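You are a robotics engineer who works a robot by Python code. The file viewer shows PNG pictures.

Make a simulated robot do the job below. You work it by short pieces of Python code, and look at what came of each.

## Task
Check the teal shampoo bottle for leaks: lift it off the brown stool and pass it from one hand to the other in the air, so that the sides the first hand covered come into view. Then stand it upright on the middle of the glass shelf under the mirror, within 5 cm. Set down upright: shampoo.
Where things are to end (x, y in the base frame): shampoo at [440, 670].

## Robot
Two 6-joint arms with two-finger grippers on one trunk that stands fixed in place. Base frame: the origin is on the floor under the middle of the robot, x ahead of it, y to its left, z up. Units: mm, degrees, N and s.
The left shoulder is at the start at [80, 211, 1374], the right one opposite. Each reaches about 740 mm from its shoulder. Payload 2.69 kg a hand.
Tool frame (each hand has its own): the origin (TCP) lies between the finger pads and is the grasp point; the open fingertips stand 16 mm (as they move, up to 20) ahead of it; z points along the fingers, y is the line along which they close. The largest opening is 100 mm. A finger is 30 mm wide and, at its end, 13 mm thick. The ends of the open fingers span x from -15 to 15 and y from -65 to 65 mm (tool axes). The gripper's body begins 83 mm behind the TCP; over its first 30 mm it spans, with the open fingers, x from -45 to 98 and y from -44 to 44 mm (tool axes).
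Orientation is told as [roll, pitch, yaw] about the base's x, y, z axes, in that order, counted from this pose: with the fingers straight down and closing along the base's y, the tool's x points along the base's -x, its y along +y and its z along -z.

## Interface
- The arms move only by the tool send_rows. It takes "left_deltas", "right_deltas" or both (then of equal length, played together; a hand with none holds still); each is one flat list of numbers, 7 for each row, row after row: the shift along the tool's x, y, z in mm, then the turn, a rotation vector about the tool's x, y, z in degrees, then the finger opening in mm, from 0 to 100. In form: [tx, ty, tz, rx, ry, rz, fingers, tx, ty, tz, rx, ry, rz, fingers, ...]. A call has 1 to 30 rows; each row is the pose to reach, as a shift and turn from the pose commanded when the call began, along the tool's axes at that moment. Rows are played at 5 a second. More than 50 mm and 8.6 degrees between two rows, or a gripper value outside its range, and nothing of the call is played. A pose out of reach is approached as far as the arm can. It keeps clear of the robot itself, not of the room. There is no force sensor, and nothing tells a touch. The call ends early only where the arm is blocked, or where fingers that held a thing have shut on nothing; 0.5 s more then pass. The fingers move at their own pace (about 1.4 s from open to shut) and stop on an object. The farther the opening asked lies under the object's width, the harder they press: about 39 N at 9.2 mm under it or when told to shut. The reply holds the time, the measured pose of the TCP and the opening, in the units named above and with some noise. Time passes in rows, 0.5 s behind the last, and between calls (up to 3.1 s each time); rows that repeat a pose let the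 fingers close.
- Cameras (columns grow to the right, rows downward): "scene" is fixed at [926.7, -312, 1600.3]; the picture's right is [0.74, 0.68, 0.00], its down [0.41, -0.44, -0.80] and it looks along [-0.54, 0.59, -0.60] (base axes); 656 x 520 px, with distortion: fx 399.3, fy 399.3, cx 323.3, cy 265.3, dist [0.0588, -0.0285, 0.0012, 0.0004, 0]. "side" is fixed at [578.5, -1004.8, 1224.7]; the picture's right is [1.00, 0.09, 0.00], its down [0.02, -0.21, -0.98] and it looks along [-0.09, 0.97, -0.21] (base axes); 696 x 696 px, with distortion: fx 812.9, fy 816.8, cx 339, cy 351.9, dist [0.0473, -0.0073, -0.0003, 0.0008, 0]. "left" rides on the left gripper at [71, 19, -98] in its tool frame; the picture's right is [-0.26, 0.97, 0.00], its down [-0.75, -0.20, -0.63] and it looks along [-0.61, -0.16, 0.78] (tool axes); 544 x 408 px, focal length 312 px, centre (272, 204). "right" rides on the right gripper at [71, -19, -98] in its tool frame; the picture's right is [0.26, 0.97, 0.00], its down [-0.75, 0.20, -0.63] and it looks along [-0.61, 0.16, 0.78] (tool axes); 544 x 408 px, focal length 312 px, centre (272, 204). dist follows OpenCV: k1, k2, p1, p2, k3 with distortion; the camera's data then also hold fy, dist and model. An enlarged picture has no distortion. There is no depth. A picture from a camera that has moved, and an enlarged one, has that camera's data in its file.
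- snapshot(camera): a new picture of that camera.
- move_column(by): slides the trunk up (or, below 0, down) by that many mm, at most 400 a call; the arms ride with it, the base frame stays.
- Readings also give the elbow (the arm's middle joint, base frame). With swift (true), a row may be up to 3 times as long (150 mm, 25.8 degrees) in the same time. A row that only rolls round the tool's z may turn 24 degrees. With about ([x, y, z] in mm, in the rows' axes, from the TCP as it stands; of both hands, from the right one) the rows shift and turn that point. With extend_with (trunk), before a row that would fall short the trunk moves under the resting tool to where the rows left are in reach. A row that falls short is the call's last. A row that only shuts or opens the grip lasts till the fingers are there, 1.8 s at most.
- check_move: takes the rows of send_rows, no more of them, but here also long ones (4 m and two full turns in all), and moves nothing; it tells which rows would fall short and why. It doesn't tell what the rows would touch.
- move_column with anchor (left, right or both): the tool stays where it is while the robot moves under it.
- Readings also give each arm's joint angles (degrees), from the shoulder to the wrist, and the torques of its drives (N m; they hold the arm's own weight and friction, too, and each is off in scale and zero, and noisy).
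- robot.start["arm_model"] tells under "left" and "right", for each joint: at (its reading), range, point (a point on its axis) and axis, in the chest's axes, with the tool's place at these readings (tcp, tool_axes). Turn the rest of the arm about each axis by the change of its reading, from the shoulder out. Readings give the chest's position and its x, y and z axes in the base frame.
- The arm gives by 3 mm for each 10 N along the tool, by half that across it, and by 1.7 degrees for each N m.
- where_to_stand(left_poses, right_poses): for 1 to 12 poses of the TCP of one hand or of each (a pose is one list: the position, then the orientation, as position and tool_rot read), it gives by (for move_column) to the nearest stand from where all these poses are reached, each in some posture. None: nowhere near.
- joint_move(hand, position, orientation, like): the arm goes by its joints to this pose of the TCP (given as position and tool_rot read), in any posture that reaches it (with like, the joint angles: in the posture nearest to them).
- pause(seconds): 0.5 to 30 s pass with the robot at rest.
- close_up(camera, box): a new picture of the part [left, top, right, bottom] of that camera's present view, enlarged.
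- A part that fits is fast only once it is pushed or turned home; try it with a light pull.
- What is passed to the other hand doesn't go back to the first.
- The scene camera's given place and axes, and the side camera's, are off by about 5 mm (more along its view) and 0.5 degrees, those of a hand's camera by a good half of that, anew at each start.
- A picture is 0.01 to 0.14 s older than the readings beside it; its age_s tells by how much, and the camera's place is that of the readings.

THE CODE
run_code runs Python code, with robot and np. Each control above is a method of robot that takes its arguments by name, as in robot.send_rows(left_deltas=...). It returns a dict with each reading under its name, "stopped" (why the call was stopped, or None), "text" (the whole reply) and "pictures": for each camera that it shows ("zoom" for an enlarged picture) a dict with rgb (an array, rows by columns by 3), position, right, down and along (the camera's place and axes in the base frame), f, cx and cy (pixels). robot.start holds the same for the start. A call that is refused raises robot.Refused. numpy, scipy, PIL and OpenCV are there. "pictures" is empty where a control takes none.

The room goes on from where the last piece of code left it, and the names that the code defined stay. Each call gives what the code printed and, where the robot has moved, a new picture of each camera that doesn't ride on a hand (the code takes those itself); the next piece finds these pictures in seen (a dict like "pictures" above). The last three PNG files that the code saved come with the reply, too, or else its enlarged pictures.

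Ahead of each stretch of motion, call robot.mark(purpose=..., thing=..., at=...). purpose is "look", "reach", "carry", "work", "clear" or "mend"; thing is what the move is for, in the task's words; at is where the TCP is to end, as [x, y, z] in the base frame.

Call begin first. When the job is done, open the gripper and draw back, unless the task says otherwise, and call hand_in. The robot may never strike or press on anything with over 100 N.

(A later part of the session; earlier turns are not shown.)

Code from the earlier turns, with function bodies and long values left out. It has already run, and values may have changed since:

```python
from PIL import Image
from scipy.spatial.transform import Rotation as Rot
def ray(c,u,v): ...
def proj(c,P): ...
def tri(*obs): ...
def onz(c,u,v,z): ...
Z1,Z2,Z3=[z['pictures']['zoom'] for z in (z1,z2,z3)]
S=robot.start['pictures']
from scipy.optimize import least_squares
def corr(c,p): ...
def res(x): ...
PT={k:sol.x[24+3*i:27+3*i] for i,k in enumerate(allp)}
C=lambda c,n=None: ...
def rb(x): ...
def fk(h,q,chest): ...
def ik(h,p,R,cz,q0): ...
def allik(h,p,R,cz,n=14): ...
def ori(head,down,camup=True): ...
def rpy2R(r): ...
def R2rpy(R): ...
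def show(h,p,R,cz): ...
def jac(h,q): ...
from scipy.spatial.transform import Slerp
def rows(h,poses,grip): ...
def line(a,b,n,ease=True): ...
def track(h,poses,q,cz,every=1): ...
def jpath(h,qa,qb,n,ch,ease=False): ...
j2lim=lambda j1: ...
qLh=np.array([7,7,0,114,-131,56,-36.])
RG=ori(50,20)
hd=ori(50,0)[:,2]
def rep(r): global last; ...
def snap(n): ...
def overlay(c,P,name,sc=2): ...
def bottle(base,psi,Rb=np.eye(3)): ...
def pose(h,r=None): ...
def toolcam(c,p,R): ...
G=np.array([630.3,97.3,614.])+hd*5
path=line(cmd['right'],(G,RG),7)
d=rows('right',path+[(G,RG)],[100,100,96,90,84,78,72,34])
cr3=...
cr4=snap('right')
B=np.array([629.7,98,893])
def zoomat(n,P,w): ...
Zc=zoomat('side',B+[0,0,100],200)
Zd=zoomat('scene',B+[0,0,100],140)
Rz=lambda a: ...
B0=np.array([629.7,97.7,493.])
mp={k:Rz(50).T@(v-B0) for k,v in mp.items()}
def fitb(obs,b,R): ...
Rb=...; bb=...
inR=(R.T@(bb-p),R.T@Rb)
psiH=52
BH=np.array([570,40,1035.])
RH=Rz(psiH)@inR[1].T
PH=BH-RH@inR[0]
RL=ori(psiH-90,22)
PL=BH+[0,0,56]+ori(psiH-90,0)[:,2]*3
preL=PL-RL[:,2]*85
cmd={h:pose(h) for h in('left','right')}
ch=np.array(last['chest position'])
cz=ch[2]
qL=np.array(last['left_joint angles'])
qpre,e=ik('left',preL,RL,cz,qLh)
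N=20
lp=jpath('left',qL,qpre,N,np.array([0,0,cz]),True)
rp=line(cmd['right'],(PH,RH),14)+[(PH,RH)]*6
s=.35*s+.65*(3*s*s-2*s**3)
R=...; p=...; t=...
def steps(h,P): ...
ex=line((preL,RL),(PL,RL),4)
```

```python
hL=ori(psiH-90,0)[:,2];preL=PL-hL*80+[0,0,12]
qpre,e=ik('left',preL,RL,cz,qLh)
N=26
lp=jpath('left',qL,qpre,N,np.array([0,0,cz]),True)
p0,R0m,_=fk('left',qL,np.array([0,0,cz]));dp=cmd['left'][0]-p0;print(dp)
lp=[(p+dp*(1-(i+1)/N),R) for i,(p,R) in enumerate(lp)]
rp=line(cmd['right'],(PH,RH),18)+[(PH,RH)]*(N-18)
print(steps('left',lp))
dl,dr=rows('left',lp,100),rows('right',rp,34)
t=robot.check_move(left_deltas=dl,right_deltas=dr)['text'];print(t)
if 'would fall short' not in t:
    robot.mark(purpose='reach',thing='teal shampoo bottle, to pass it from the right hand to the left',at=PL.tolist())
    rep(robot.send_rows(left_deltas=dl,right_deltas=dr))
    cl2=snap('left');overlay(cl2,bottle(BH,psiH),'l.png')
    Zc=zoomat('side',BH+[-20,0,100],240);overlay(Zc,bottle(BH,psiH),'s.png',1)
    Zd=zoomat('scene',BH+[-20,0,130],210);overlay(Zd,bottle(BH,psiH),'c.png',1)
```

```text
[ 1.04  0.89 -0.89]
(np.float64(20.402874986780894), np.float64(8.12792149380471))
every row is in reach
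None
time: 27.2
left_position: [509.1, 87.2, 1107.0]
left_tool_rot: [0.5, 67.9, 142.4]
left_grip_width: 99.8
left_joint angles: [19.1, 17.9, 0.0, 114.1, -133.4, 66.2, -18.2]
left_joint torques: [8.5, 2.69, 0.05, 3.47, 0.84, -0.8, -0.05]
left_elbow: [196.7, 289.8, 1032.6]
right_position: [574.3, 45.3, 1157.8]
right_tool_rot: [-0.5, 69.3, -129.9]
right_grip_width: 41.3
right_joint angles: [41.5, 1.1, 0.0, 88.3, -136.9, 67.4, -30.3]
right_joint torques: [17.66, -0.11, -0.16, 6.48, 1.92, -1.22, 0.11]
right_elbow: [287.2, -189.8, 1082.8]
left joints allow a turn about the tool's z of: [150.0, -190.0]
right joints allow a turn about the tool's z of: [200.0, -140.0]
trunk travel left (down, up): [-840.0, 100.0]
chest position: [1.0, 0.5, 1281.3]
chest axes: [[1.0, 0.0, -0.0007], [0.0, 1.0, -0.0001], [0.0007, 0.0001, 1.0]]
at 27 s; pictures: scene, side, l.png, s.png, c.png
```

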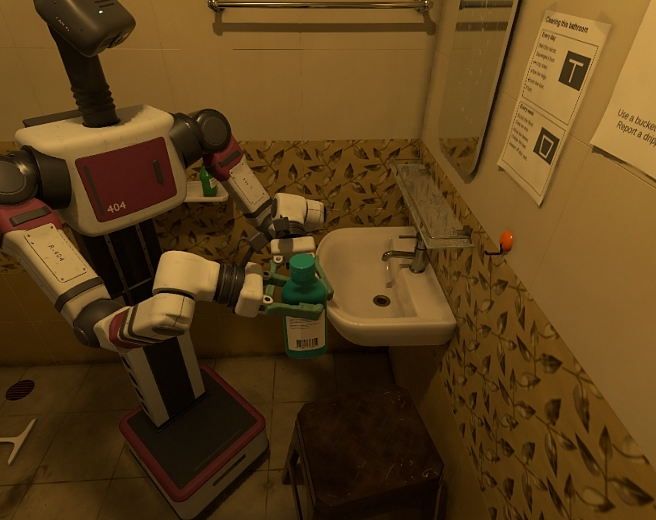

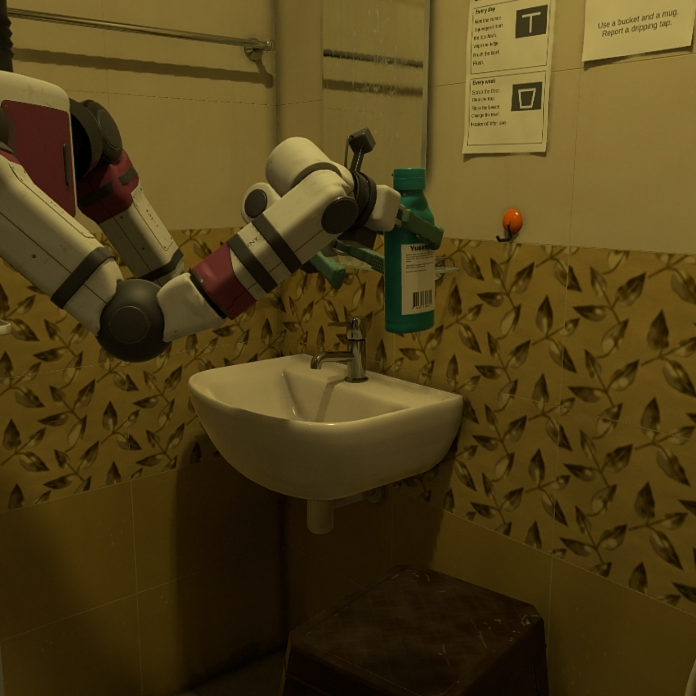

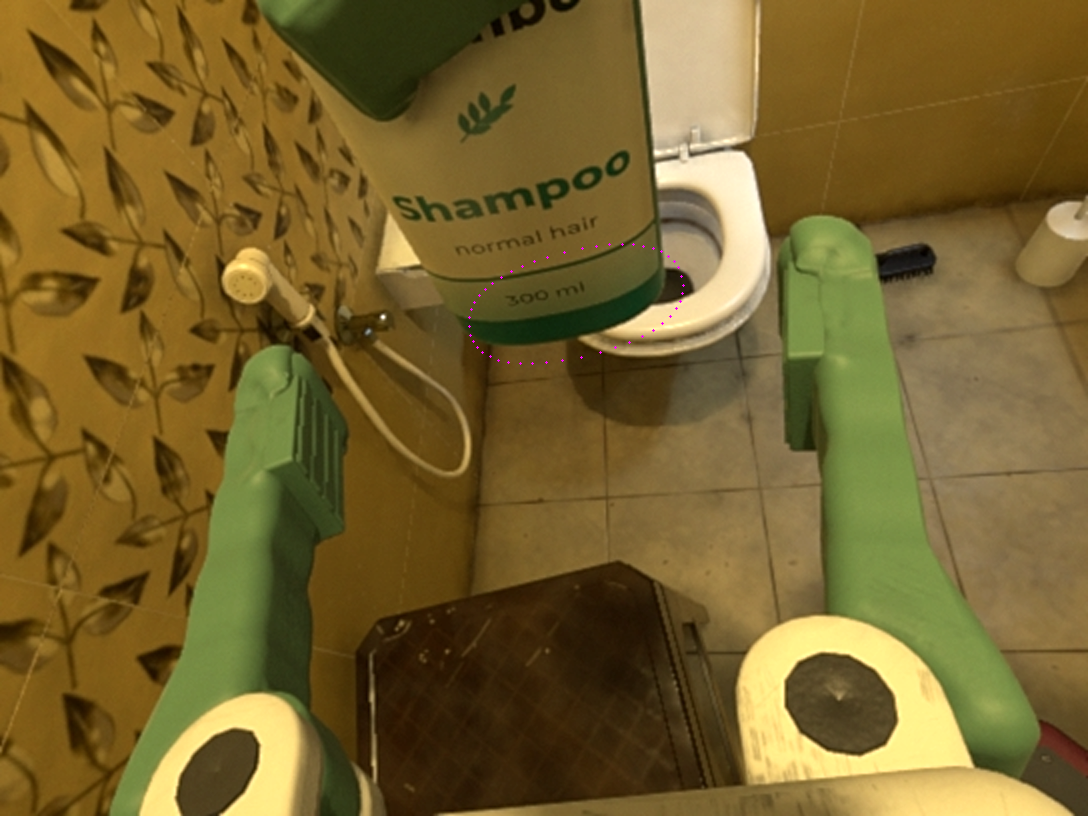

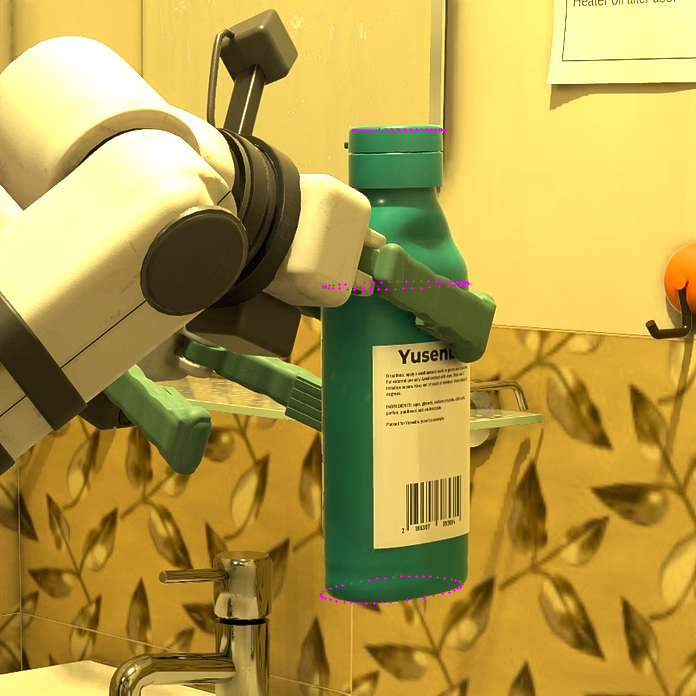

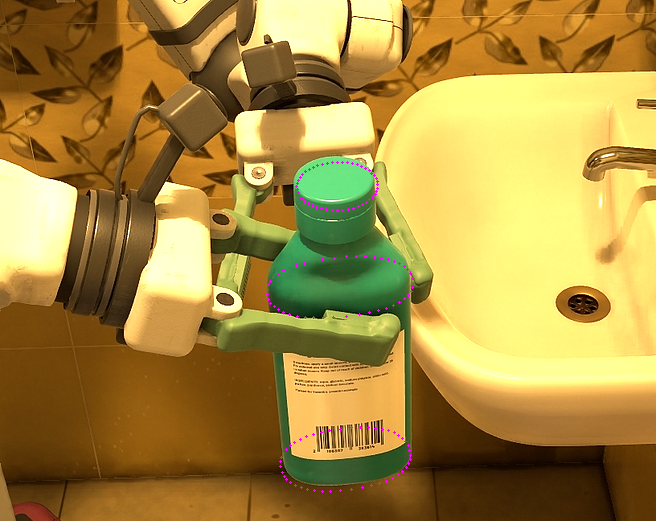

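```python
tc=toolcam(cl2,*pose('left'));print(tc['position'])
for a,b in(((292,457),(788,358)),((343,531),(790,447))):
    (o,d1),(o,d2)=ray(tc,a[0]/2,a[1]/2),ray(tc,b[0]/2,b[1]/2)
    d1/=np.hypot(d1[0],d1[2]);d2/=np.hypot(d2[0],d2[2])
    s=90/(d2[1]-d1[1]);print(o+s*d1,o+s*d2)
bb,Rb=fitb([('cap',Zc,396,126),('cap',Zd,335,181),('TL',Zc,373,346),('BL',Zc,374,549),('BL',Zd,288,456),('BR',Zd,405,442),('barL',Zc,406,483),('barL',Zd,316,426),('barR',Zc,461,477),('barR',Zd,383,420)],BH,Rz(psiH))
p,R=pose('right');print('by right',p+R@inR[0],Rot.from_matrix(R@inR[1]).as_euler('xyz',degrees=True))
wv=Rz(psiH)[:,0]
# silhouette lines in left cam -> wide offset where the ray crosses the bottle's mid plane
for u,v in[(463,320),(430,272),(350,150),(663,280),(655,160),(641,5)]:
    o,d=ray(cl2,u/2,v/2);t=((BH-hL*3-o)@hL)/(d@hL);P=o+t*d;print((u,v),round((P-BH)@wv,1),round(P[2]-BH[2],1))
```

```text
[ 70.59  17.92 -96.32]
[  4.93 -48.41 -11.26] [  4.26  41.59 -11.79]
[-16.39 -48.45 -11.76] [-16.3   41.55 -11.67]
fit [ 569.82   41.67 1036.22    0.53   -0.3     1.14] res [-0.3  0.9 -0.3  1.6  0.7 -1.8 -1.3 -1.3  3.7  0.5  0.7  4.3 -0.5 -0.6  0.1  2.2 -4.2 -1.7  0.6 -0.7  0.1 -0.1  0.2]
by right [ 567.33   39.78 1036.91] [-0.29  0.02 51.48]
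(463, 320) 38.0 7.6
(430, 272) 39.3 34.1
(350, 150) 40.6 81.6
(663, 280) -31.9 3.9
(655, 160) -33.4 54.0
(641, 5) -33.9 94.9
at 27 s; pictures: none, as the robot has not moved
```

```python
cmd={h:pose(h) for h in('left','right')}
PL=BH+[0,0,58]+hL*3
path=line(cmd['left'],(PL,RL),7)
d=rows('left',path+[(PL,RL)],[100]*7+[62])
t=robot.check_move(left_deltas=d)['text'];print(t)
if 'would fall short' not in t:
    rep(robot.send_rows(left_deltas=d));cmd['left']=(PL,RL)
    cl3=snap('left');overlay(cl3,bottle(BH,psiH),'l.png')
    Zc=zoomat('side',BH+[-20,0,100],240);overlay(Zc,bottle(BH,psiH),'s.png',1)
    Zd=zoomat('scene',BH+[-20,0,130],210);overlay(Zd,bottle(BH,psiH),'c.png',1)
```

```text
every row is in reach
None
time: 30.2
left_position: [571.8, 36.4, 1091.2]
left_tool_rot: [0.0, 68.3, 142.2]
left_grip_width: 78.7
left_joint angles: [27.4, 6.6, 0.0, 96.6, -140.9, 60.4, -27.0]
left_joint torques: [11.3, 0.18, -0.01, 4.66, 1.36, -0.62, -0.2]
left_elbow: [232.0, 232.1, 1038.0]
right_position: [574.1, 43.7, 1158.7]
right_tool_rot: [-0.5, 69.2, -129.9]
right_grip_width: 41.3
right_joint angles: [41.6, 1.3, 0.0, 88.4, -136.9, 67.7, -30.1]
right_joint torques: [18.58, -1.6, -0.25, 6.44, 1.85, -1.46, 0.09]
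right_elbow: [286.6, -189.7, 1078.7]
left joints allow a turn about the tool's z of: [140.0, -200.0]
trunk travel left (down, up): [-840.0, 100.0]
chest position: [1.0, 0.5, 1281.3]
chest axes: [[1.0, 0.0, -0.0008], [0.0, 1.0, -0.0001], [0.0008, 0.0001, 1.0]]
at 30 s; pictures: scene, side, l.png, s.png, c.png
```

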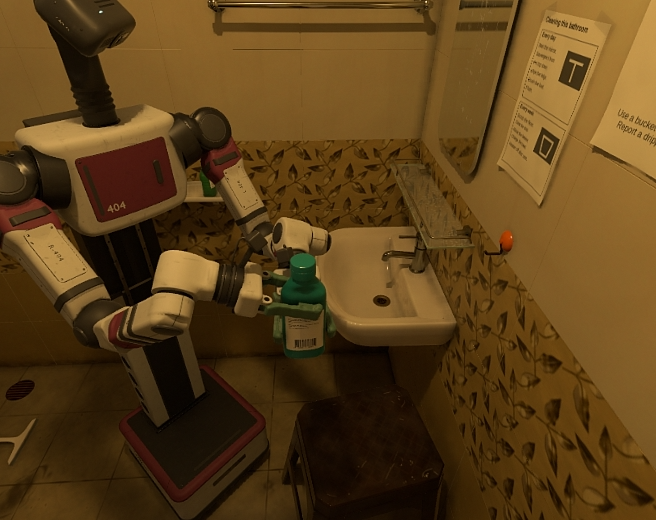

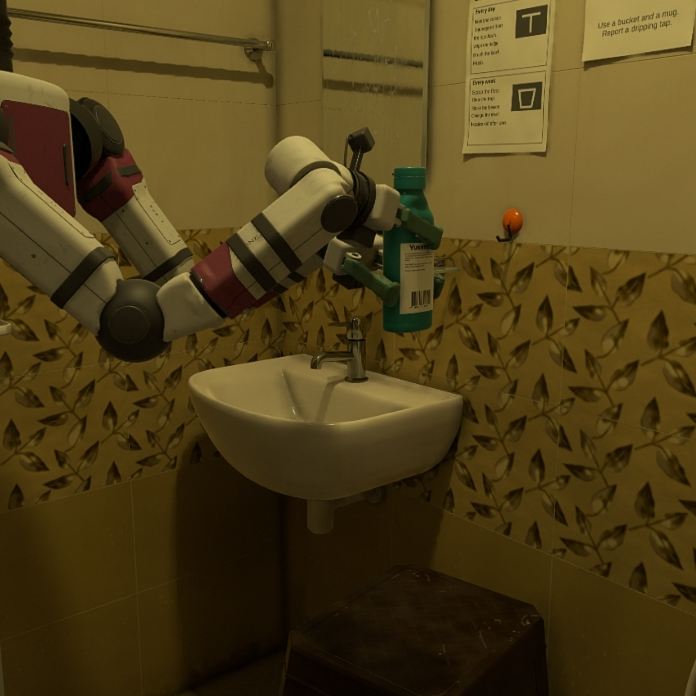

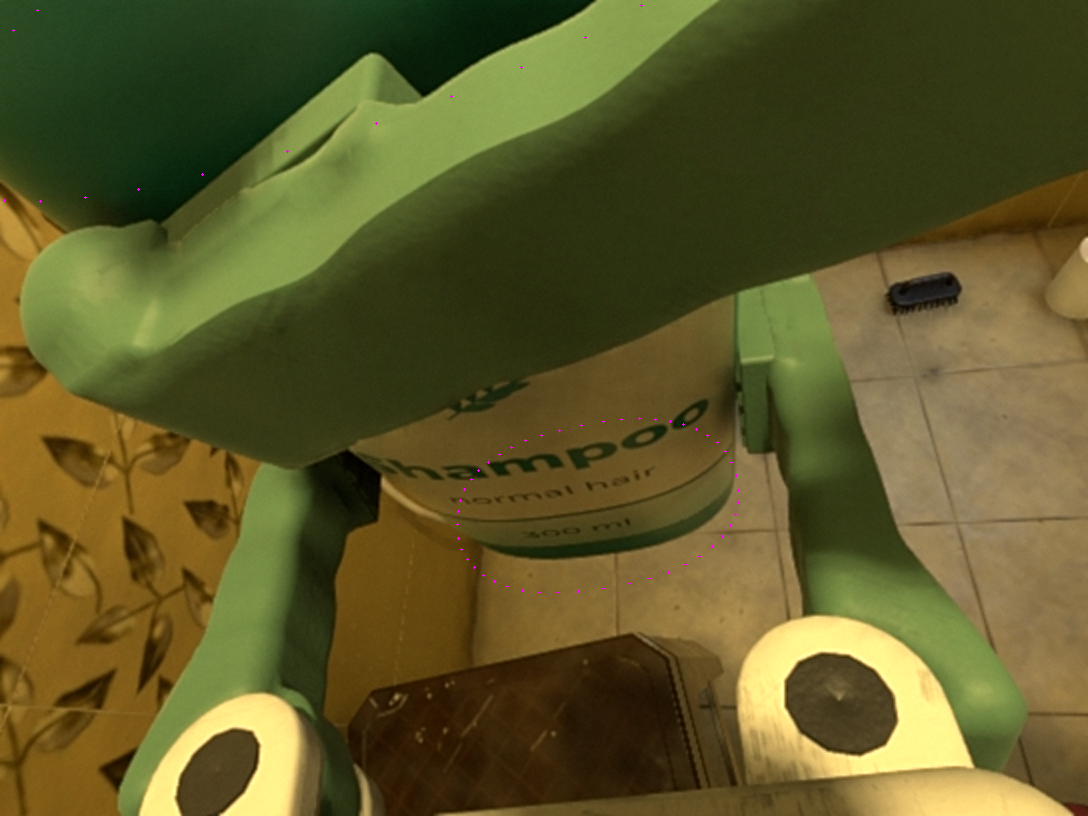

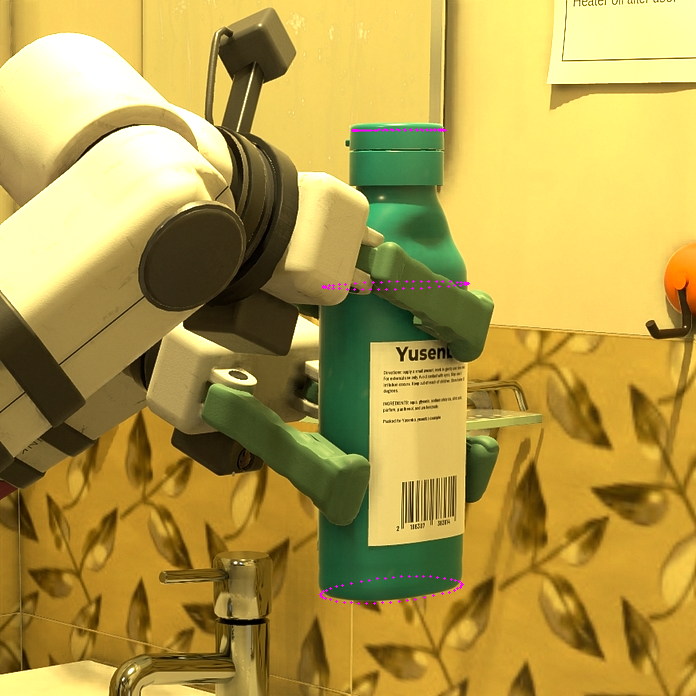

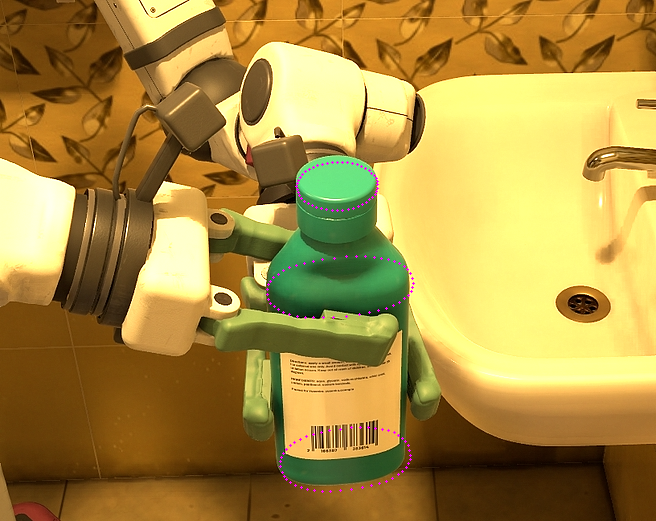

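```python
cmd['right']=pose('right');p,R=cmd['right']
back=p-R[:,2]*70;end=p-R[:,2]*130+np.array([10,-45,-10])
def bez(P,n):
    s=np.arange(1,n+1)/n;s=.35*s+.65*(3*s*s-2*s**3);out=[]
    for t in s:
        Q=[np.array(x,float) for x in P]
        while len(Q)>1:Q=[a*(1-t)+b*t for a,b in zip(Q,Q[1:])]
        out.append(Q[0])
    return out
path=[(p,R)]+[(x,R) for x in bez([p,p-R[:,2]*60,p-R[:,2]*110,end],8)]
d=rows('right',path,70)
t=robot.check_move(right_deltas=d);print(t['text'],t.get('left_grip_width'))
if 'would fall short' not in t['text']:
    robot.mark(purpose='clear',thing='teal shampoo bottle',at=end.tolist())
    rep(robot.send_rows(right_deltas=d))
    cl4=snap('left');overlay(cl4,bottle(BH,psiH),'l.png')
    Zc=zoomat('side',BH+[0,0,100],200);overlay(Zc,bottle(BH,psiH),'s.png',1)
    Zd=zoomat('scene',BH+[0,0,110],150);overlay(Zd,bottle(BH,psiH),'c.png',1)
```

```text
every row is in reach None
None
time: 33.2
left_position: [571.7, 36.6, 1091.3]
left_tool_rot: [-0.4, 68.2, 142.1]
left_grip_width: 78.7
left_joint angles: [27.3, 6.4, 0.0, 96.6, -141.0, 60.4, -27.1]
left_joint torques: [12.59, 0.17, 0.07, 5.38, 1.33, -1.27, -0.1]
left_elbow: [232.6, 230.2, 1042.0]
right_position: [507.0, -95.8, 1195.1]
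right_tool_rot: [-0.6, 69.2, -129.9]
right_grip_width: 70.2
right_joint angles: [33.1, 31.4, 0.0, 108.7, -111.4, 70.4, -17.7]
right_joint torques: [13.7, 4.47, -0.21, 3.62, 0.94, -0.84, 0.11]
right_elbow: [256.5, -344.6, 1094.2]
right joints allow a turn about the tool's z of: [190.0, -150.0]
trunk travel left (down, up): [-840.0, 100.0]
chest position: [0.9, 0.3, 1281.3]
chest axes: [[1.0, -0.0001, -0.0007], [0.0001, 1.0, 0.0001], [0.0007, -0.0001, 1.0]]
at 33 s; pictures: scene, side, l.png, s.png, c.png
```

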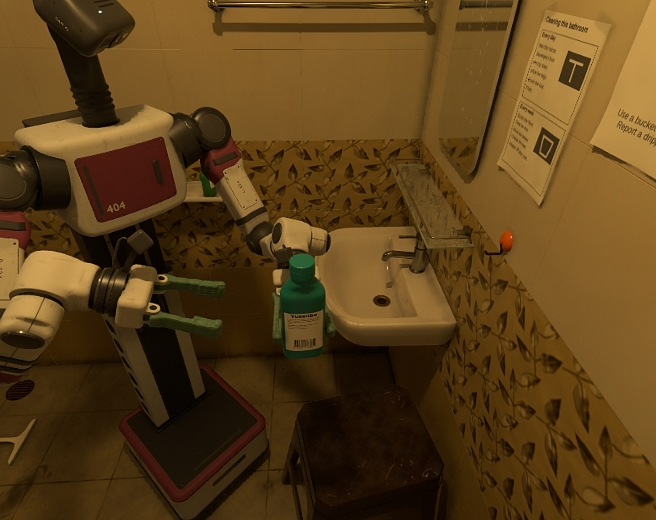

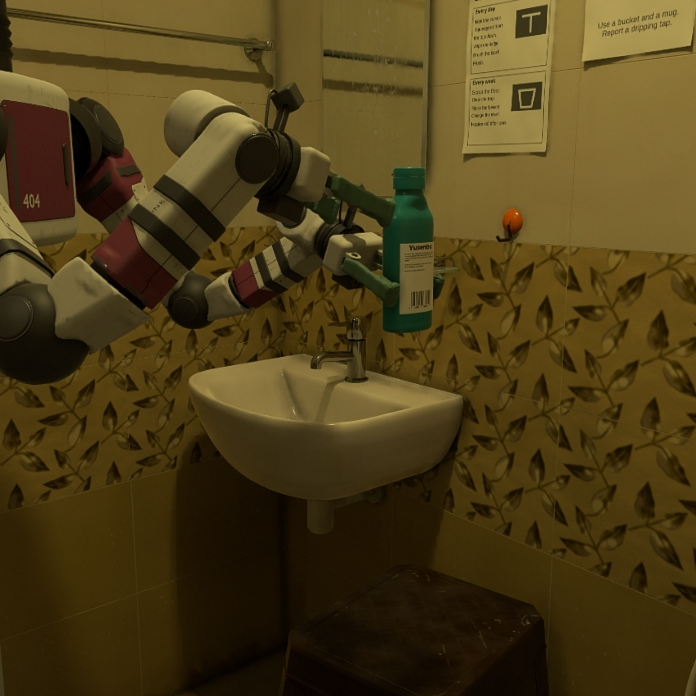

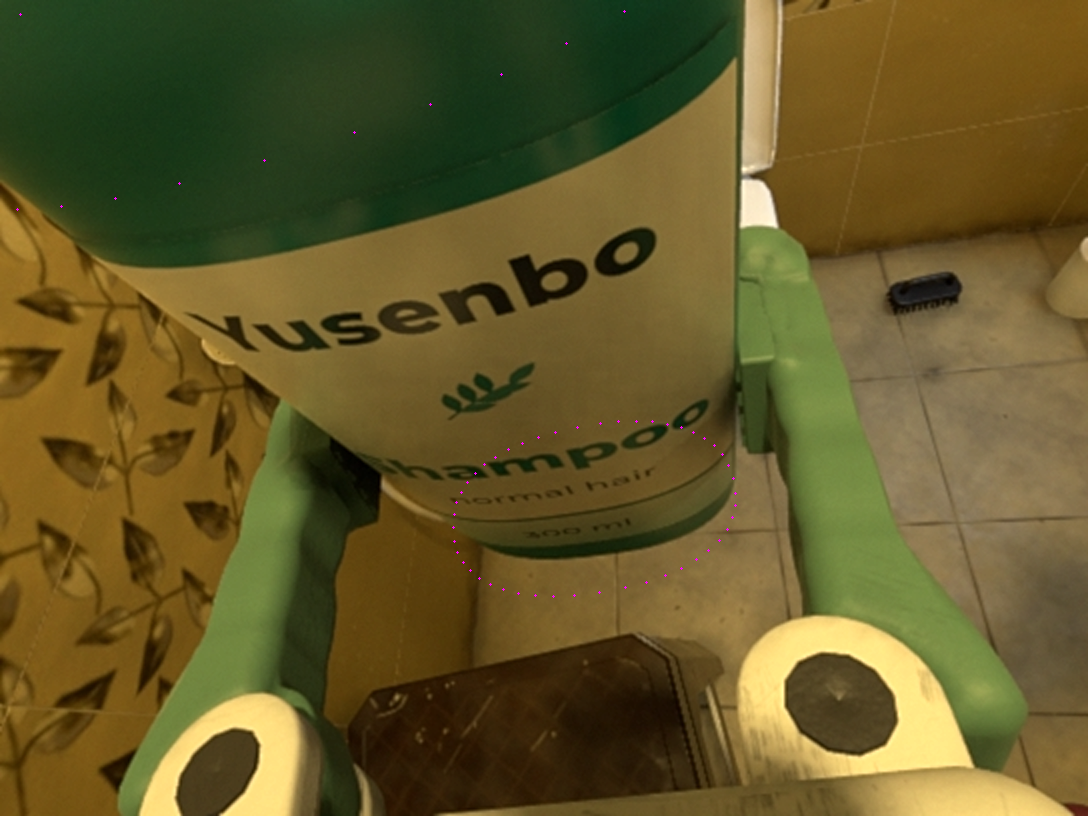

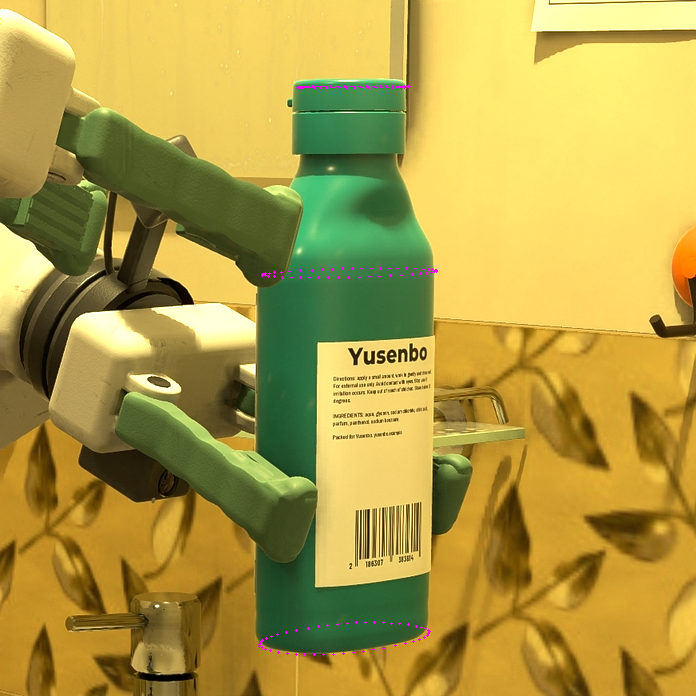

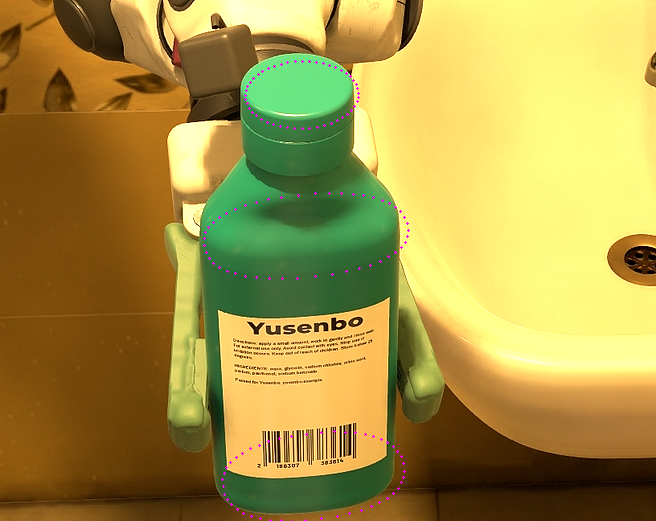

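```python
bb,Rb=fitb([('cap',Zc,350,80),('cap',Zd,298,87),('TL',Zc,318,343),('BL',Zc,315,587),('TL',Zd,218,311),('TR',Zd,389,297),('BL',Zd,226,470),('BR',Zd,387,456),('barL',Zc,355,509),('barL',Zd,262,429),('barR',Zc,421,502),('barR',Zd,356,422)],BH,Rz(psiH))
print(Rot.from_matrix(Rb).as_euler('xyz',degrees=True),Rb[:,2])
Zm=C(robot.close_up(camera='scene',box=[385,80,545,206])['pictures']['zoom'],'scene')
Zn=C(robot.close_up(camera='side',box=[380,100,480,200])['pictures']['zoom'],'side')
cr5=snap('right');overlay(cr5,bottle(bb,0,Rb),'r.png',1.5)
Image.fromarray(Zm['rgb']).save('m.png');Image.fromarray(Zn['rgb']).save('n.png')
```

```text
fit [ 566.7    38.32 1037.04   -0.37    0.5     0.8 ] res [-1.5  0.6 -0.6  1.  -0.1 -3.2 -1.7 -1.9 -0.1  2.4  2.1  2.2  1.9  0.4  0.4  3.2 -1.  -1.7  1.2  2.4 -4.7 -0.9  1.7 -1.2 -0.1  0.1  0.2]
[ 0.17  0.59 52.8 ] [0.01 0.01 1.  ]
at 33 s; pictures: r.png, m.png, n.png
```

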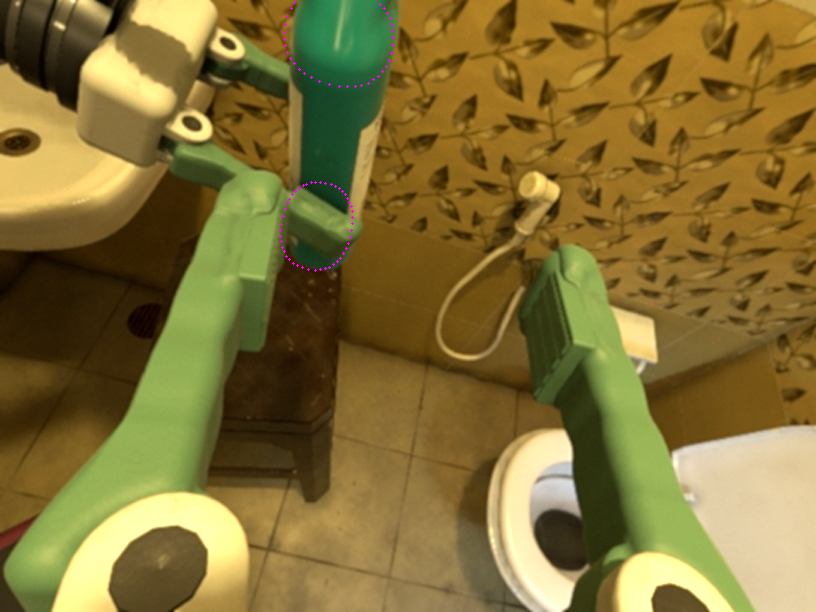

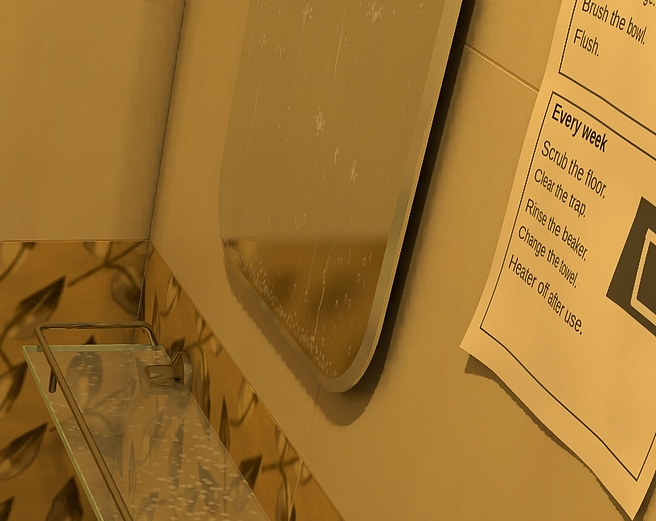

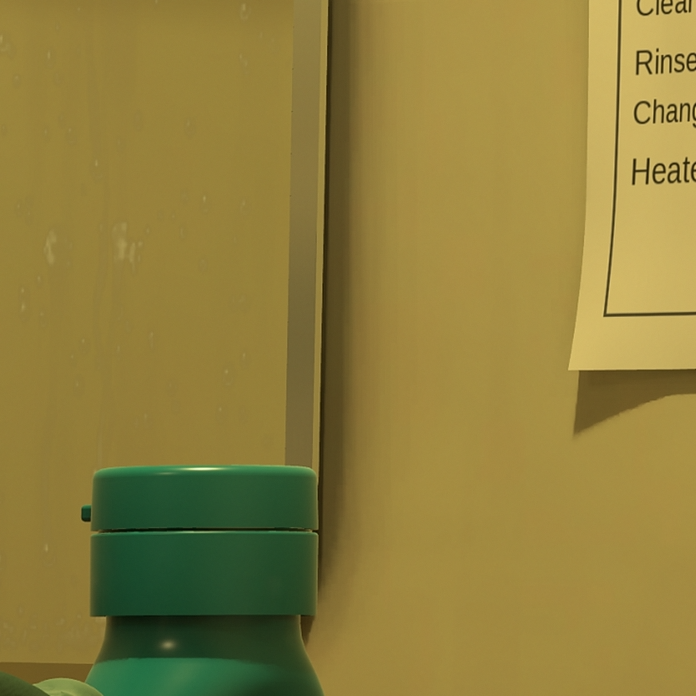

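```python
nW=np.array([1,1,0])/2**.5;tW=np.array([-1,1,0])/2**.5
def vline(a,b):
    (o1,d1),(o2,d2)=ray(*a),ray(*b);s=np.linalg.solve(np.c_[d1[:2],-d2[:2]],(o2-o1)[:2]);return o1+s[0]*d1
m=vline((Zm,425,160),(Zn,324,200));SC=(PT['ff']+PT['nb'])/2
print('mirror edge',m,(m-SC)@nW,(m-SC)@tW,'poster',(tri((Zm,480,329),(Zn,605,316))[0]-SC)@nW,'rail',(PT['p1']-SC)@nW,(PT['p2']-SC)@nW,'back',(PT['nb']-SC)@nW,'sink back',(PT['sinknear']-SC)@nW)
o,d=ray(Zm,280,340);print('mirror bottom',o+d*((m-o)@nW)/(d@nW))
p,R=pose('left');cmd['left']=(p,R);inL=(R.T@(np.array([567.5,38.5,1036.])-p),R.T@Rb);print(inL[0])
BS=SC-nW*4;BS[2]=1062
RP=Rz(135)@inL[1].T;PP=BS-RP@inL[0];print(BS,PP,R2rpy(RP))
N=26
hov=PP+[0,0,22]
P=bez([p,p+[-20,160,20],[380,420,1180],hov-nW*70+[0,0,75],hov+[0,0,60],hov],N)
s=np.clip(np.arange(1,N+1)/20,0,1);s=.35*s+.65*(3*s*s-2*s**3)
sl=Slerp([0,1],Rot.from_matrix([R,RP]));path=[(x,sl(min(t,1)).as_matrix()) for x,t in zip(P,s)]
print(steps('left',path))
track('left',path+[(PP,RP)],np.array(last['left_joint angles']),cz,2)
for x,Rr in path[12:]:
    b=x+Rr@inL[0];print(round((b-SC)@nW),round((b-SC)@tW),round(b[2]-1062),end=' | ')
print(robot.check_move(left_deltas=rows('left',path+[(PP,RP),(PP-RP[:,2]*50,RP),(PP-RP[:,2]*100,RP),(PP-RP[:,2]*130,RP)],62))['text'])
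```

```text
mirror edge [ 593.27  591.5  1335.55] 52.18262841394297 -160.88830818222866 poster 56.00225145764317 rail -50.61613831164781 -51.225616852695815 back 56.95050674909451 sink back 60.25713271751004
mirror bottom [ 490.14  694.64 1175.49]
[-53.01   1.2   16.37]
[ 439.78  665.54 1062.  ] [ 442.52  668.92 1117.32] [  -2.02   68.36 -137.2 ]
(np.float64(48.089287156945545), np.float64(5.432467926250786))
[ 570.   50. 1093.] [  27.    8.    0.   99. -142.   61.  -24.] 0.0 -0.323 el [ 230.  240. 1039.]
[ 560.   90. 1100.] [  24.   14.    0.  106. -144.   62.  -15.] 0.0 -0.327 el [ 219.  272. 1038.]
[ 540.  150. 1111.] [  20.   26.    0.  116. -145.   63.   -1.] 0.0 -0.326 el [ 200.  328. 1048.]
[ 510.  224. 1127.] [  15.   45.    0.  125. -145.   62.   20.] 0.0 -0.304 el [ 168.  410. 1093.]
[ 477.  310. 1146.] [   7.   73.    0.  131. -146.   55.   50.] 0.0 -0.234 el [ 119.  486. 1201.]
[ 448.  399. 1164.] [ -11.  110.    0.  133. -162.   46.   98.] 0.0 -0.083 el [  96.  484. 1374.]
[ 429.  482. 1179.] [ -21.  124.    0.  127. -164.   50.  118.] 23.0 -0.027 el [ 118.  455. 1429.]
[ 421.  553. 1188.] [ -27.  125.    0.  116. -164.   49.  122.] 31.5 -0.005 el [ 126.  453. 1428.]
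[ 422.  605. 1189.] [ -29.  123.    0.  104. -160.   43.  118.] 23.4 0.0 el [ 123.  459. 1419.]
[ 429.  640. 1182.] [ -30.  122.    0.   95. -154.   36.  113.] 6.3 0.0 el [ 120.  463. 1412.]
[ 436.  659. 1171.] [ -16.  106.    0.   89. -147.   37.   86.] 0.0 -0.102 el [  89.  491. 1354.]
[ 441.  667. 1157.] [ -11.   99.    0.   86. -148.   38.   77.] 0.0 -0.149 el [  85.  498. 1320.]
[ 442.  669. 1144.] [  -9.   95.    0.   85. -150.   38.   74.] 0.0 -0.17 el [  84.  500. 1302.]
[ 443.  669. 1117.] [  -7.   89.    0.   84. -154.   39.   73.] 0.0 -0.196 el [  83.  501. 1273.]
-146 -120 62 | -123 -91 67 | -102 -66 70 | -82 -46 72 | -63 -30 71 | -47 -19 69 | -34 -11 65 | -24 -6 60 | -16 -3 53 | -10 -1 46 | -7 0 39 | -5 0 33 | -4 0 27 | -4 0 22 | left hand would fall short: row 12, 13, 14, 15, 16, 17, 18, 19, 20, 21, 22, 29, 30 (row 12: joint 4 at its end (1 is at the shoulder); short by 39.0 mm and 4.0 degrees; the last pose is in reach with the trunk moved by 100.0 mm; with extend_with the robot looks for a place from which the rows are in reach)
at 33 s; pictures: scene, side
```

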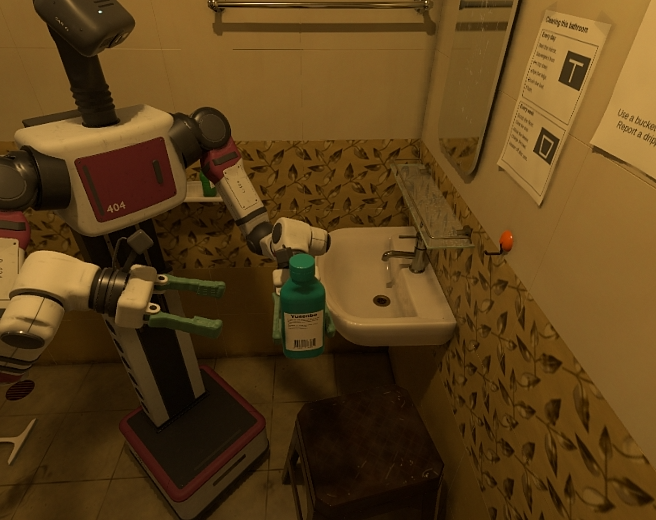

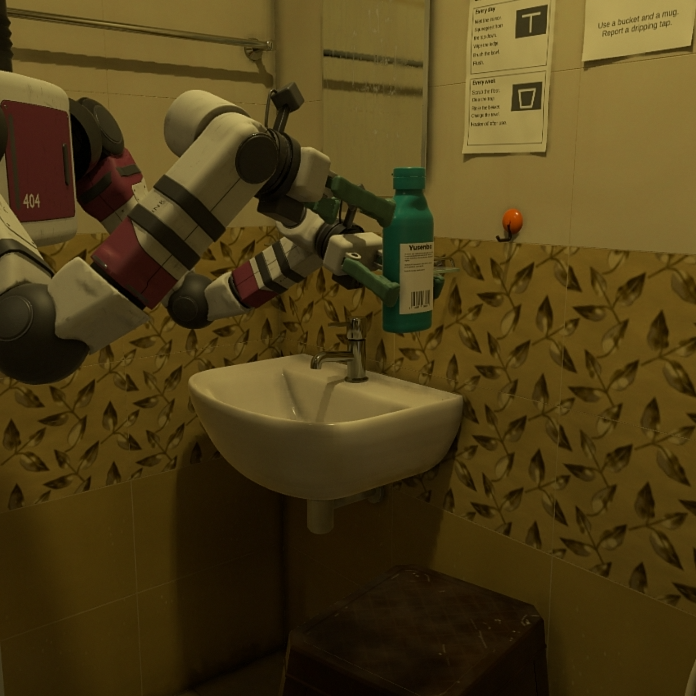

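```python
qL=np.array(last['left_joint angles'],float);chz=np.array([0,0,cz])
qg=[-9,95,0,85,-150,38,74]
for n_,t_,h_ in[(-4,0,45),(-40,-10,48),(-80,-30,48),(-80,-80,48),(-100,-150,48),(-130,-150,40),(-150,-250,30)]:
  s=''
  for hdg in(15,30,45):
    Rr=Rz(hdg+90)@inL[1].T;b=SC+nW*n_+tW*t_;b[2]=1062+h_
    q,e=ik('left',b-Rr@inL[0],Rr,cz,qg);s+=f' | {hdg} {q.round()[[0,1,3,4,5]]} {e:.0f} {jac("left",q):.2f}'
  print((n_,t_,h_),s)
qh,e=ik('left',PP+[0,0,45],RP,cz,qg)
for t in np.linspace(0,1,11):
    q=qL*(1-t)+qh*t;x,Rr,_=fk('left',q,chz);b=x+Rr@inL[0];u=(Rr@inL[1])[:,2]
    print(x.round(),round((b-SC)@nW),round((b-SC)@tW),round(b[2]-1062),'tilt',round(np.degrees(np.arccos(u[2]))),'hd',round(np.degrees(np.arctan2(Rr[1,2],Rr[0,2]))),'dn',round(np.degrees(np.arcsin(-Rr[2,2]))),round(jac('left',q),2))
```

```text
(-4, 0, 45)  | 15 [ -28.  108.   72. -164.  -11.] 5 0.04 | 30 [ -25.  106.   75. -130.    7.] 0 -0.01 | 45 [ -11.   99.   85. -146.   37.] 0 -0.15
(-40, -10, 48)  | 15 [ -46.  115.   69. -118.  -24.] 16 -0.00 | 30 [ -30.  116.   91. -164.   23.] 21 -0.02 | 45 [ -29.  119.   98. -156.   40.] 0 -0.02
(-80, -30, 48)  | 15 [-49. 111.  78. -92. -28.] 40 -0.00 | 30 [ -29.  119.  106. -164.   40.] 35 -0.03 | 45 [ -31.  125.  110. -159.   52.] 7 0.00
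(-80, -80, 48)  | 15 [ -24.  114.  100. -164.   18.] 28 -0.02 | 30 [ -25.  120.  110. -164.   40.] 5 -0.03 | 45 [  -3.   97.  112. -154.   65.] 0 -0.17
(-100, -150, 48)  | 15 [ -12.  106.  110. -154.   30.] 0 -0.07 | 30 [   2.   90.  115. -152.   59.] 0 -0.21 | 45 [  15.   74.  117. -162.   86.] 0 -0.26
(-130, -150, 40)  | 15 [ -17.  111.  120. -164.   37.] 4 -0.07 | 30 [  -1.   92.  123. -155.   64.] 0 -0.18 | 45 [  12.   74.  125. -164.   91.] 0 -0.24
(-150, -250, 30)  | 15 [  13.   69.  120. -153.   64.] 0 -0.29 | 30 [  20.   59.  123. -164.   85.] 9 -0.29 | 45 [  26.   57.  122. -164.   98.] 40 -0.28
[ 570.   36. 1091.] -358 -533 -26 tilt 1 hd -38 dn 22 -0.32
[ 579.  114. 1048.] -303 -480 -68 tilt 7 hd -29 dn 27 -0.31
[ 576.  194. 1015.] -253 -420 -100 tilt 12 hd -19 dn 32 -0.3
[566. 275. 994.] -207 -355 -121 tilt 15 hd -9 dn 36 -0.29
[548. 354. 985.] -165 -288 -129 tilt 17 hd 2 dn 38 -0.28
[527. 429. 988.] -129 -222 -125 tilt 17 hd 13 dn 38 -0.27
[ 504.  497. 1005.] -96 -159 -110 tilt 15 hd 23 dn 37 -0.26
[ 481.  557. 1032.] -68 -103 -83 tilt 13 hd 31 dn 34 -0.25
[ 462.  606. 1069.] -43 -57 -47 tilt 9 hd 37 dn 31 -0.23
[ 449.  644. 1113.] -22 -22 -3 tilt 5 hd 42 dn 26 -0.2
code27:12: RuntimeWarning: invalid value encountered in arccos
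  print(x.round(),round((b-SC)@nW),round((b-SC)@tW),round(b[2]-1062),'tilt',round(np.degrees(np.arccos(u[2]))),'hd',round(np.degrees(np.arctan2(Rr[1,2],Rr[0,2]))),'dn',round(np.degrees(np.arcsin(-Rr[2,2]))),round(jac('left',q),2))
Traceback (most recent call last):
  File "code27", line 12, in <module>
    print(x.round(),round((b-SC)@nW),round((b-SC)@tW),round(b[2]-1062),'tilt',round(np.degrees(np.arccos(u[2]))),'hd',round(np.degrees(np.arctan2(Rr[1,2],Rr[0,2]))),'dn',round(np.degrees(np.arcsin(-Rr[2,2]))),round(jac('left',q),2))
                                                                              ~~~~~^^^^^^^^^^^^^^^^^^^^^^^^^^^^^
ValueError: cannot convert float NaN to integer
at 33 s; pictures: none, as the robot has not moved
```

```python
from scipy.interpolate import PchipInterpolator as PI
def bpose(n_,t_,h_,hdg):
    Rr=Rz(hdg+90)@inL[1].T;b=SC+nW*n_+tW*t_;b[2]=1062+h_;return b-Rr@inL[0],Rr
b0=cmd['left'][0]+cmd['left'][1]@inL[0]
K=np.array([[(b0-SC)@nW,(b0-SC)@tW,b0[2]-1062,-37.2],[-245,-395,10,-14],[-145,-255,38,11],[-82,-150,46,29],[-36,-66,46,42],[-12,-18,41,46],[-4,-2,20,46]])
L=np.r_[0,np.cumsum(np.linalg.norm(np.diff(K[:,:3],axis=0),axis=1))];f=PI(L/L[-1],K)
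N=24;s=np.arange(1,N+1)/N;s=.25*s+.75*(3*s*s-2*s**3)
path=[bpose(*f(t)) for t in s];print(steps('left',path))
ret=[bpose(*k) for k in[(-4,-2,0,46),(-30,-2,6,46),(-55,-5,12,46),(-80,-20,14,46),(-100,-50,14,43),(-115,-85,14,38)]]
track('left',path+ret,qL,cz,1)
print(robot.check_move(left_deltas=rows('left',path+ret,62))['text'])
```

```text
(np.float64(37.92140081733703), np.float64(5.488421693684315))
[ 571.   45. 1093.] [  27.    8.    0.   98. -142.   60.  -26.] 0.0 -0.322 el [ 231.  237. 1039.]
[ 570.   59. 1096.] [  26.   10.    0.  100. -142.   61.  -23.] 0.0 -0.323 el [ 230.  248. 1039.]
[ 568.   77. 1100.] [  26.   13.    0.  102. -142.   61.  -19.] 0.0 -0.324 el [ 227.  263. 1041.]
[ 566.   99. 1105.] [  25.   16.    0.  105. -142.   61.  -15.] 0.0 -0.324 el [ 224.  281. 1043.]
[ 564.  124. 1110.] [  24.   21.    0.  107. -142.   61.  -10.] 0.0 -0.323 el [ 220.  303. 1048.]
[ 561.  152. 1115.] [  23.   26.    0.  110. -143.   61.   -4.] 0.0 -0.321 el [ 215.  328. 1056.]
[ 557.  183. 1121.] [  22.   32.    0.  112. -143.   61.    3.] 0.0 -0.319 el [ 208.  355. 1068.]
[ 553.  216. 1127.] [  21.   38.    0.  114. -144.   60.   10.] 0.0 -0.316 el [ 199.  382. 1083.]
[ 548.  250. 1134.] [  20.   45.    0.  116. -144.   60.   18.] 0.0 -0.314 el [ 188.  409. 1103.]
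[ 543.  286. 1140.] [  18.   52.    0.  117. -145.   59.   26.] 0.0 -0.311 el [ 176.  434. 1126.]
[ 537.  322. 1147.] [  17.   60.    0.  117. -146.   59.   34.] 0.0 -0.308 el [ 162.  455. 1152.]
[ 530.  359. 1152.] [  15.   66.    0.  117. -147.   58.   42.] 0.0 -0.301 el [ 149.  472. 1179.]
[ 523.  396. 1156.] [  12.   73.    0.  116. -148.   57.   49.] 0.0 -0.287 el [ 135.  484. 1204.]
[ 514.  432. 1160.] [  10.   78.    0.  115. -149.   56.   56.] 0.0 -0.267 el [ 123.  492. 1229.]
[ 505.  468. 1162.] [   7.   83.    0.  113. -150.   56.   62.] 0.0 -0.246 el [ 113.  497. 1251.]
[ 496.  502. 1163.] [   4.   87.    0.  110. -151.   55.   67.] 0.0 -0.228 el [ 106.  499. 1269.]
[ 487.  534. 1163.] [   2.   90.    0.  107. -151.   54.   70.] 0.0 -0.217 el [ 101.  500. 1282.]
[ 478.  564. 1163.] [   0.   92.    0.  103. -151.   54.   73.] 0.0 -0.21 el [  97.  500. 1290.]
[ 469.  592. 1163.] [  -2.   93.    0.   99. -151.   52.   74.] 0.0 -0.203 el [  95.  500. 1297.]
[ 461.  617. 1163.] [  -4.   95.    0.   95. -150.   50.   75.] 0.0 -0.194 el [  92.  499. 1304.]
[ 453.  639. 1161.] [  -5.   95.    0.   91. -150.   47.   75.] 0.0 -0.188 el [  90.  499. 1306.]
[ 449.  654. 1157.] [  -7.   96.    0.   89. -149.   44.   75.] 0.0 -0.182 el [  88.  499. 1307.]
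[ 446.  663. 1147.] [  -7.   94.    0.   87. -150.   42.   74.] 0.0 -0.186 el [  86.  500. 1298.]
[ 444.  668. 1137.] [  -7.   92.    0.   85. -151.   41.   73.] 0.0 -0.191 el [  85.  500. 1290.]
[ 444.  668. 1117.] [  -6.   88.    0.   85. -155.   41.   73.] 0.0 -0.209 el [  85.  500. 1269.]
[ 425.  649. 1123.] [ -15.   96.    0.   94. -158.   44.   87.] 0.0 -0.177 el [  78.  500. 1307.]
[ 410.  629. 1129.] [ -23.  106.    0.  102. -161.   47.  104.] 0.0 -0.117 el [  85.  492. 1351.]
[ 403.  601. 1131.] [ -26.  110.    0.  110. -162.   54.  112.] 0.0 -0.093 el [  93.  485. 1370.]
[ 410.  566. 1131.] [ -21.  107.    0.  116. -162.   59.  107.] 0.0 -0.118 el [  88.  490. 1355.]
[ 425.  530. 1131.] [ -15.  101.    0.  120. -162.   61.   98.] 0.0 -0.149 el [  83.  496. 1330.]
every row is in reach
at 33 s; pictures: scene, side
```

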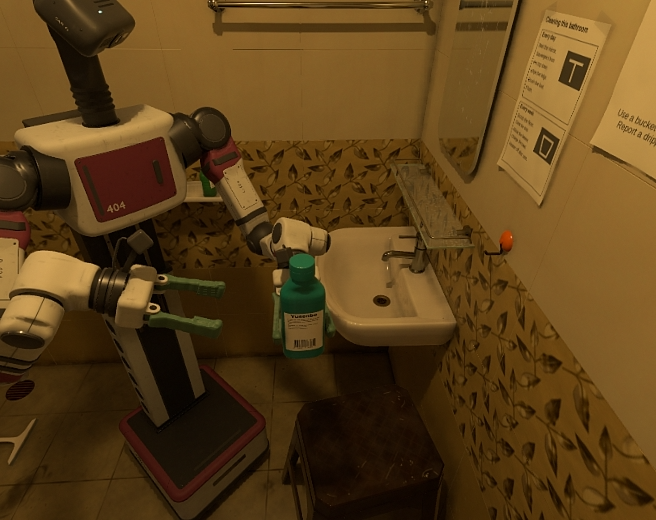

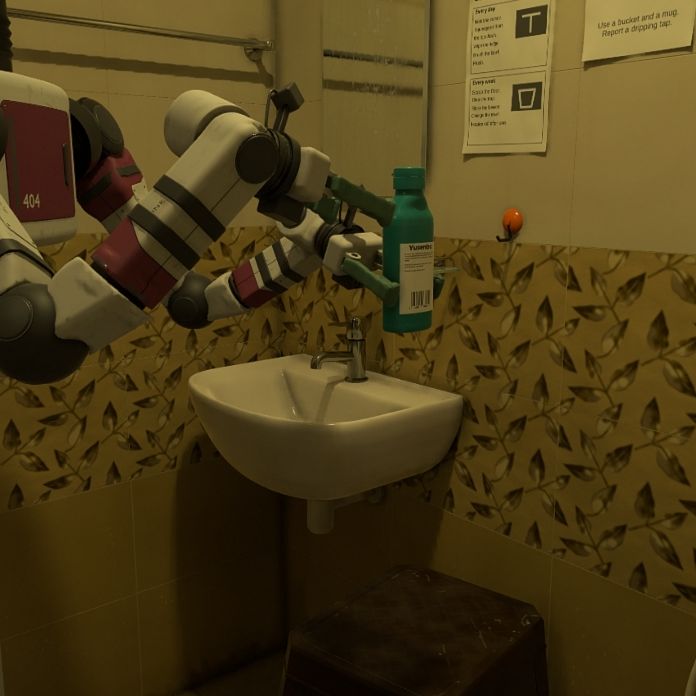

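```python
path2=path+[bpose(-4,-1,14,46)]
robot.mark(purpose='carry',thing='teal shampoo bottle',at=bpose(-4,-1,0,46)[0].tolist())
rep(robot.send_rows(left_deltas=rows('left',path2,62)));cmd['left']=path2[-1]
p,R=pose('left');b=p+R@inL[0];print(b,(R@inL[1])[:,2])
def shelfpts(z=1062):return [SC*[1,1,0]+[0,0,z]+nW*n_+tW*t_ for n_ in(-57,57) for t_ in np.arange(-240,241,10)]
PTS=np.vstack([bottle(b,0,R@inL[1]),shelfpts()])
cl5=snap('left');overlay(cl5,PTS,'l.png')
Zc=zoomat('side',b+[0,0,85],140);overlay(Zc,PTS,'s.png',1.4)
Zd=zoomat('scene',b+[0,0,85],110);overlay(Zd,PTS,'c.png',1.4)
```

```text
None
time: 38.6
left_position: [447.7, 669.2, 1132.8]
left_tool_rot: [-2.0, 68.7, -136.8]
left_grip_width: 78.7
left_joint angles: [-6.1, 90.5, 0.0, 84.2, -152.1, 39.6, 71.7]
left_joint torques: [6.74, 14.44, -0.01, -0.8, -0.41, -0.4, -0.13]
left_elbow: [87.8, 498.8, 1280.8]
right_position: [507.8, -93.8, 1194.0]
right_tool_rot: [-0.5, 69.2, -129.9]
right_grip_width: 70.2
right_joint angles: [33.1, 31.4, 0.0, 108.7, -111.5, 70.4, -17.7]
right_joint torques: [13.56, 4.8, -0.21, 3.51, 1.08, -0.87, 0.12]
right_elbow: [256.0, -342.9, 1097.1]
left joints allow a turn about the tool's z of: [240.0, -100.0]
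trunk travel left (down, up): [-840.0, 100.0]
chest position: [0.3, 2.0, 1280.9]
chest axes: [[1.0, 0.0, -0.0005], [0.0, 1.0, -0.0008], [0.0005, 0.0008, 1.0]]
[ 445.23  666.02 1077.45] [-0. -0.  1.]
at 39 s; pictures: scene, side, l.png, s.png, c.png
```

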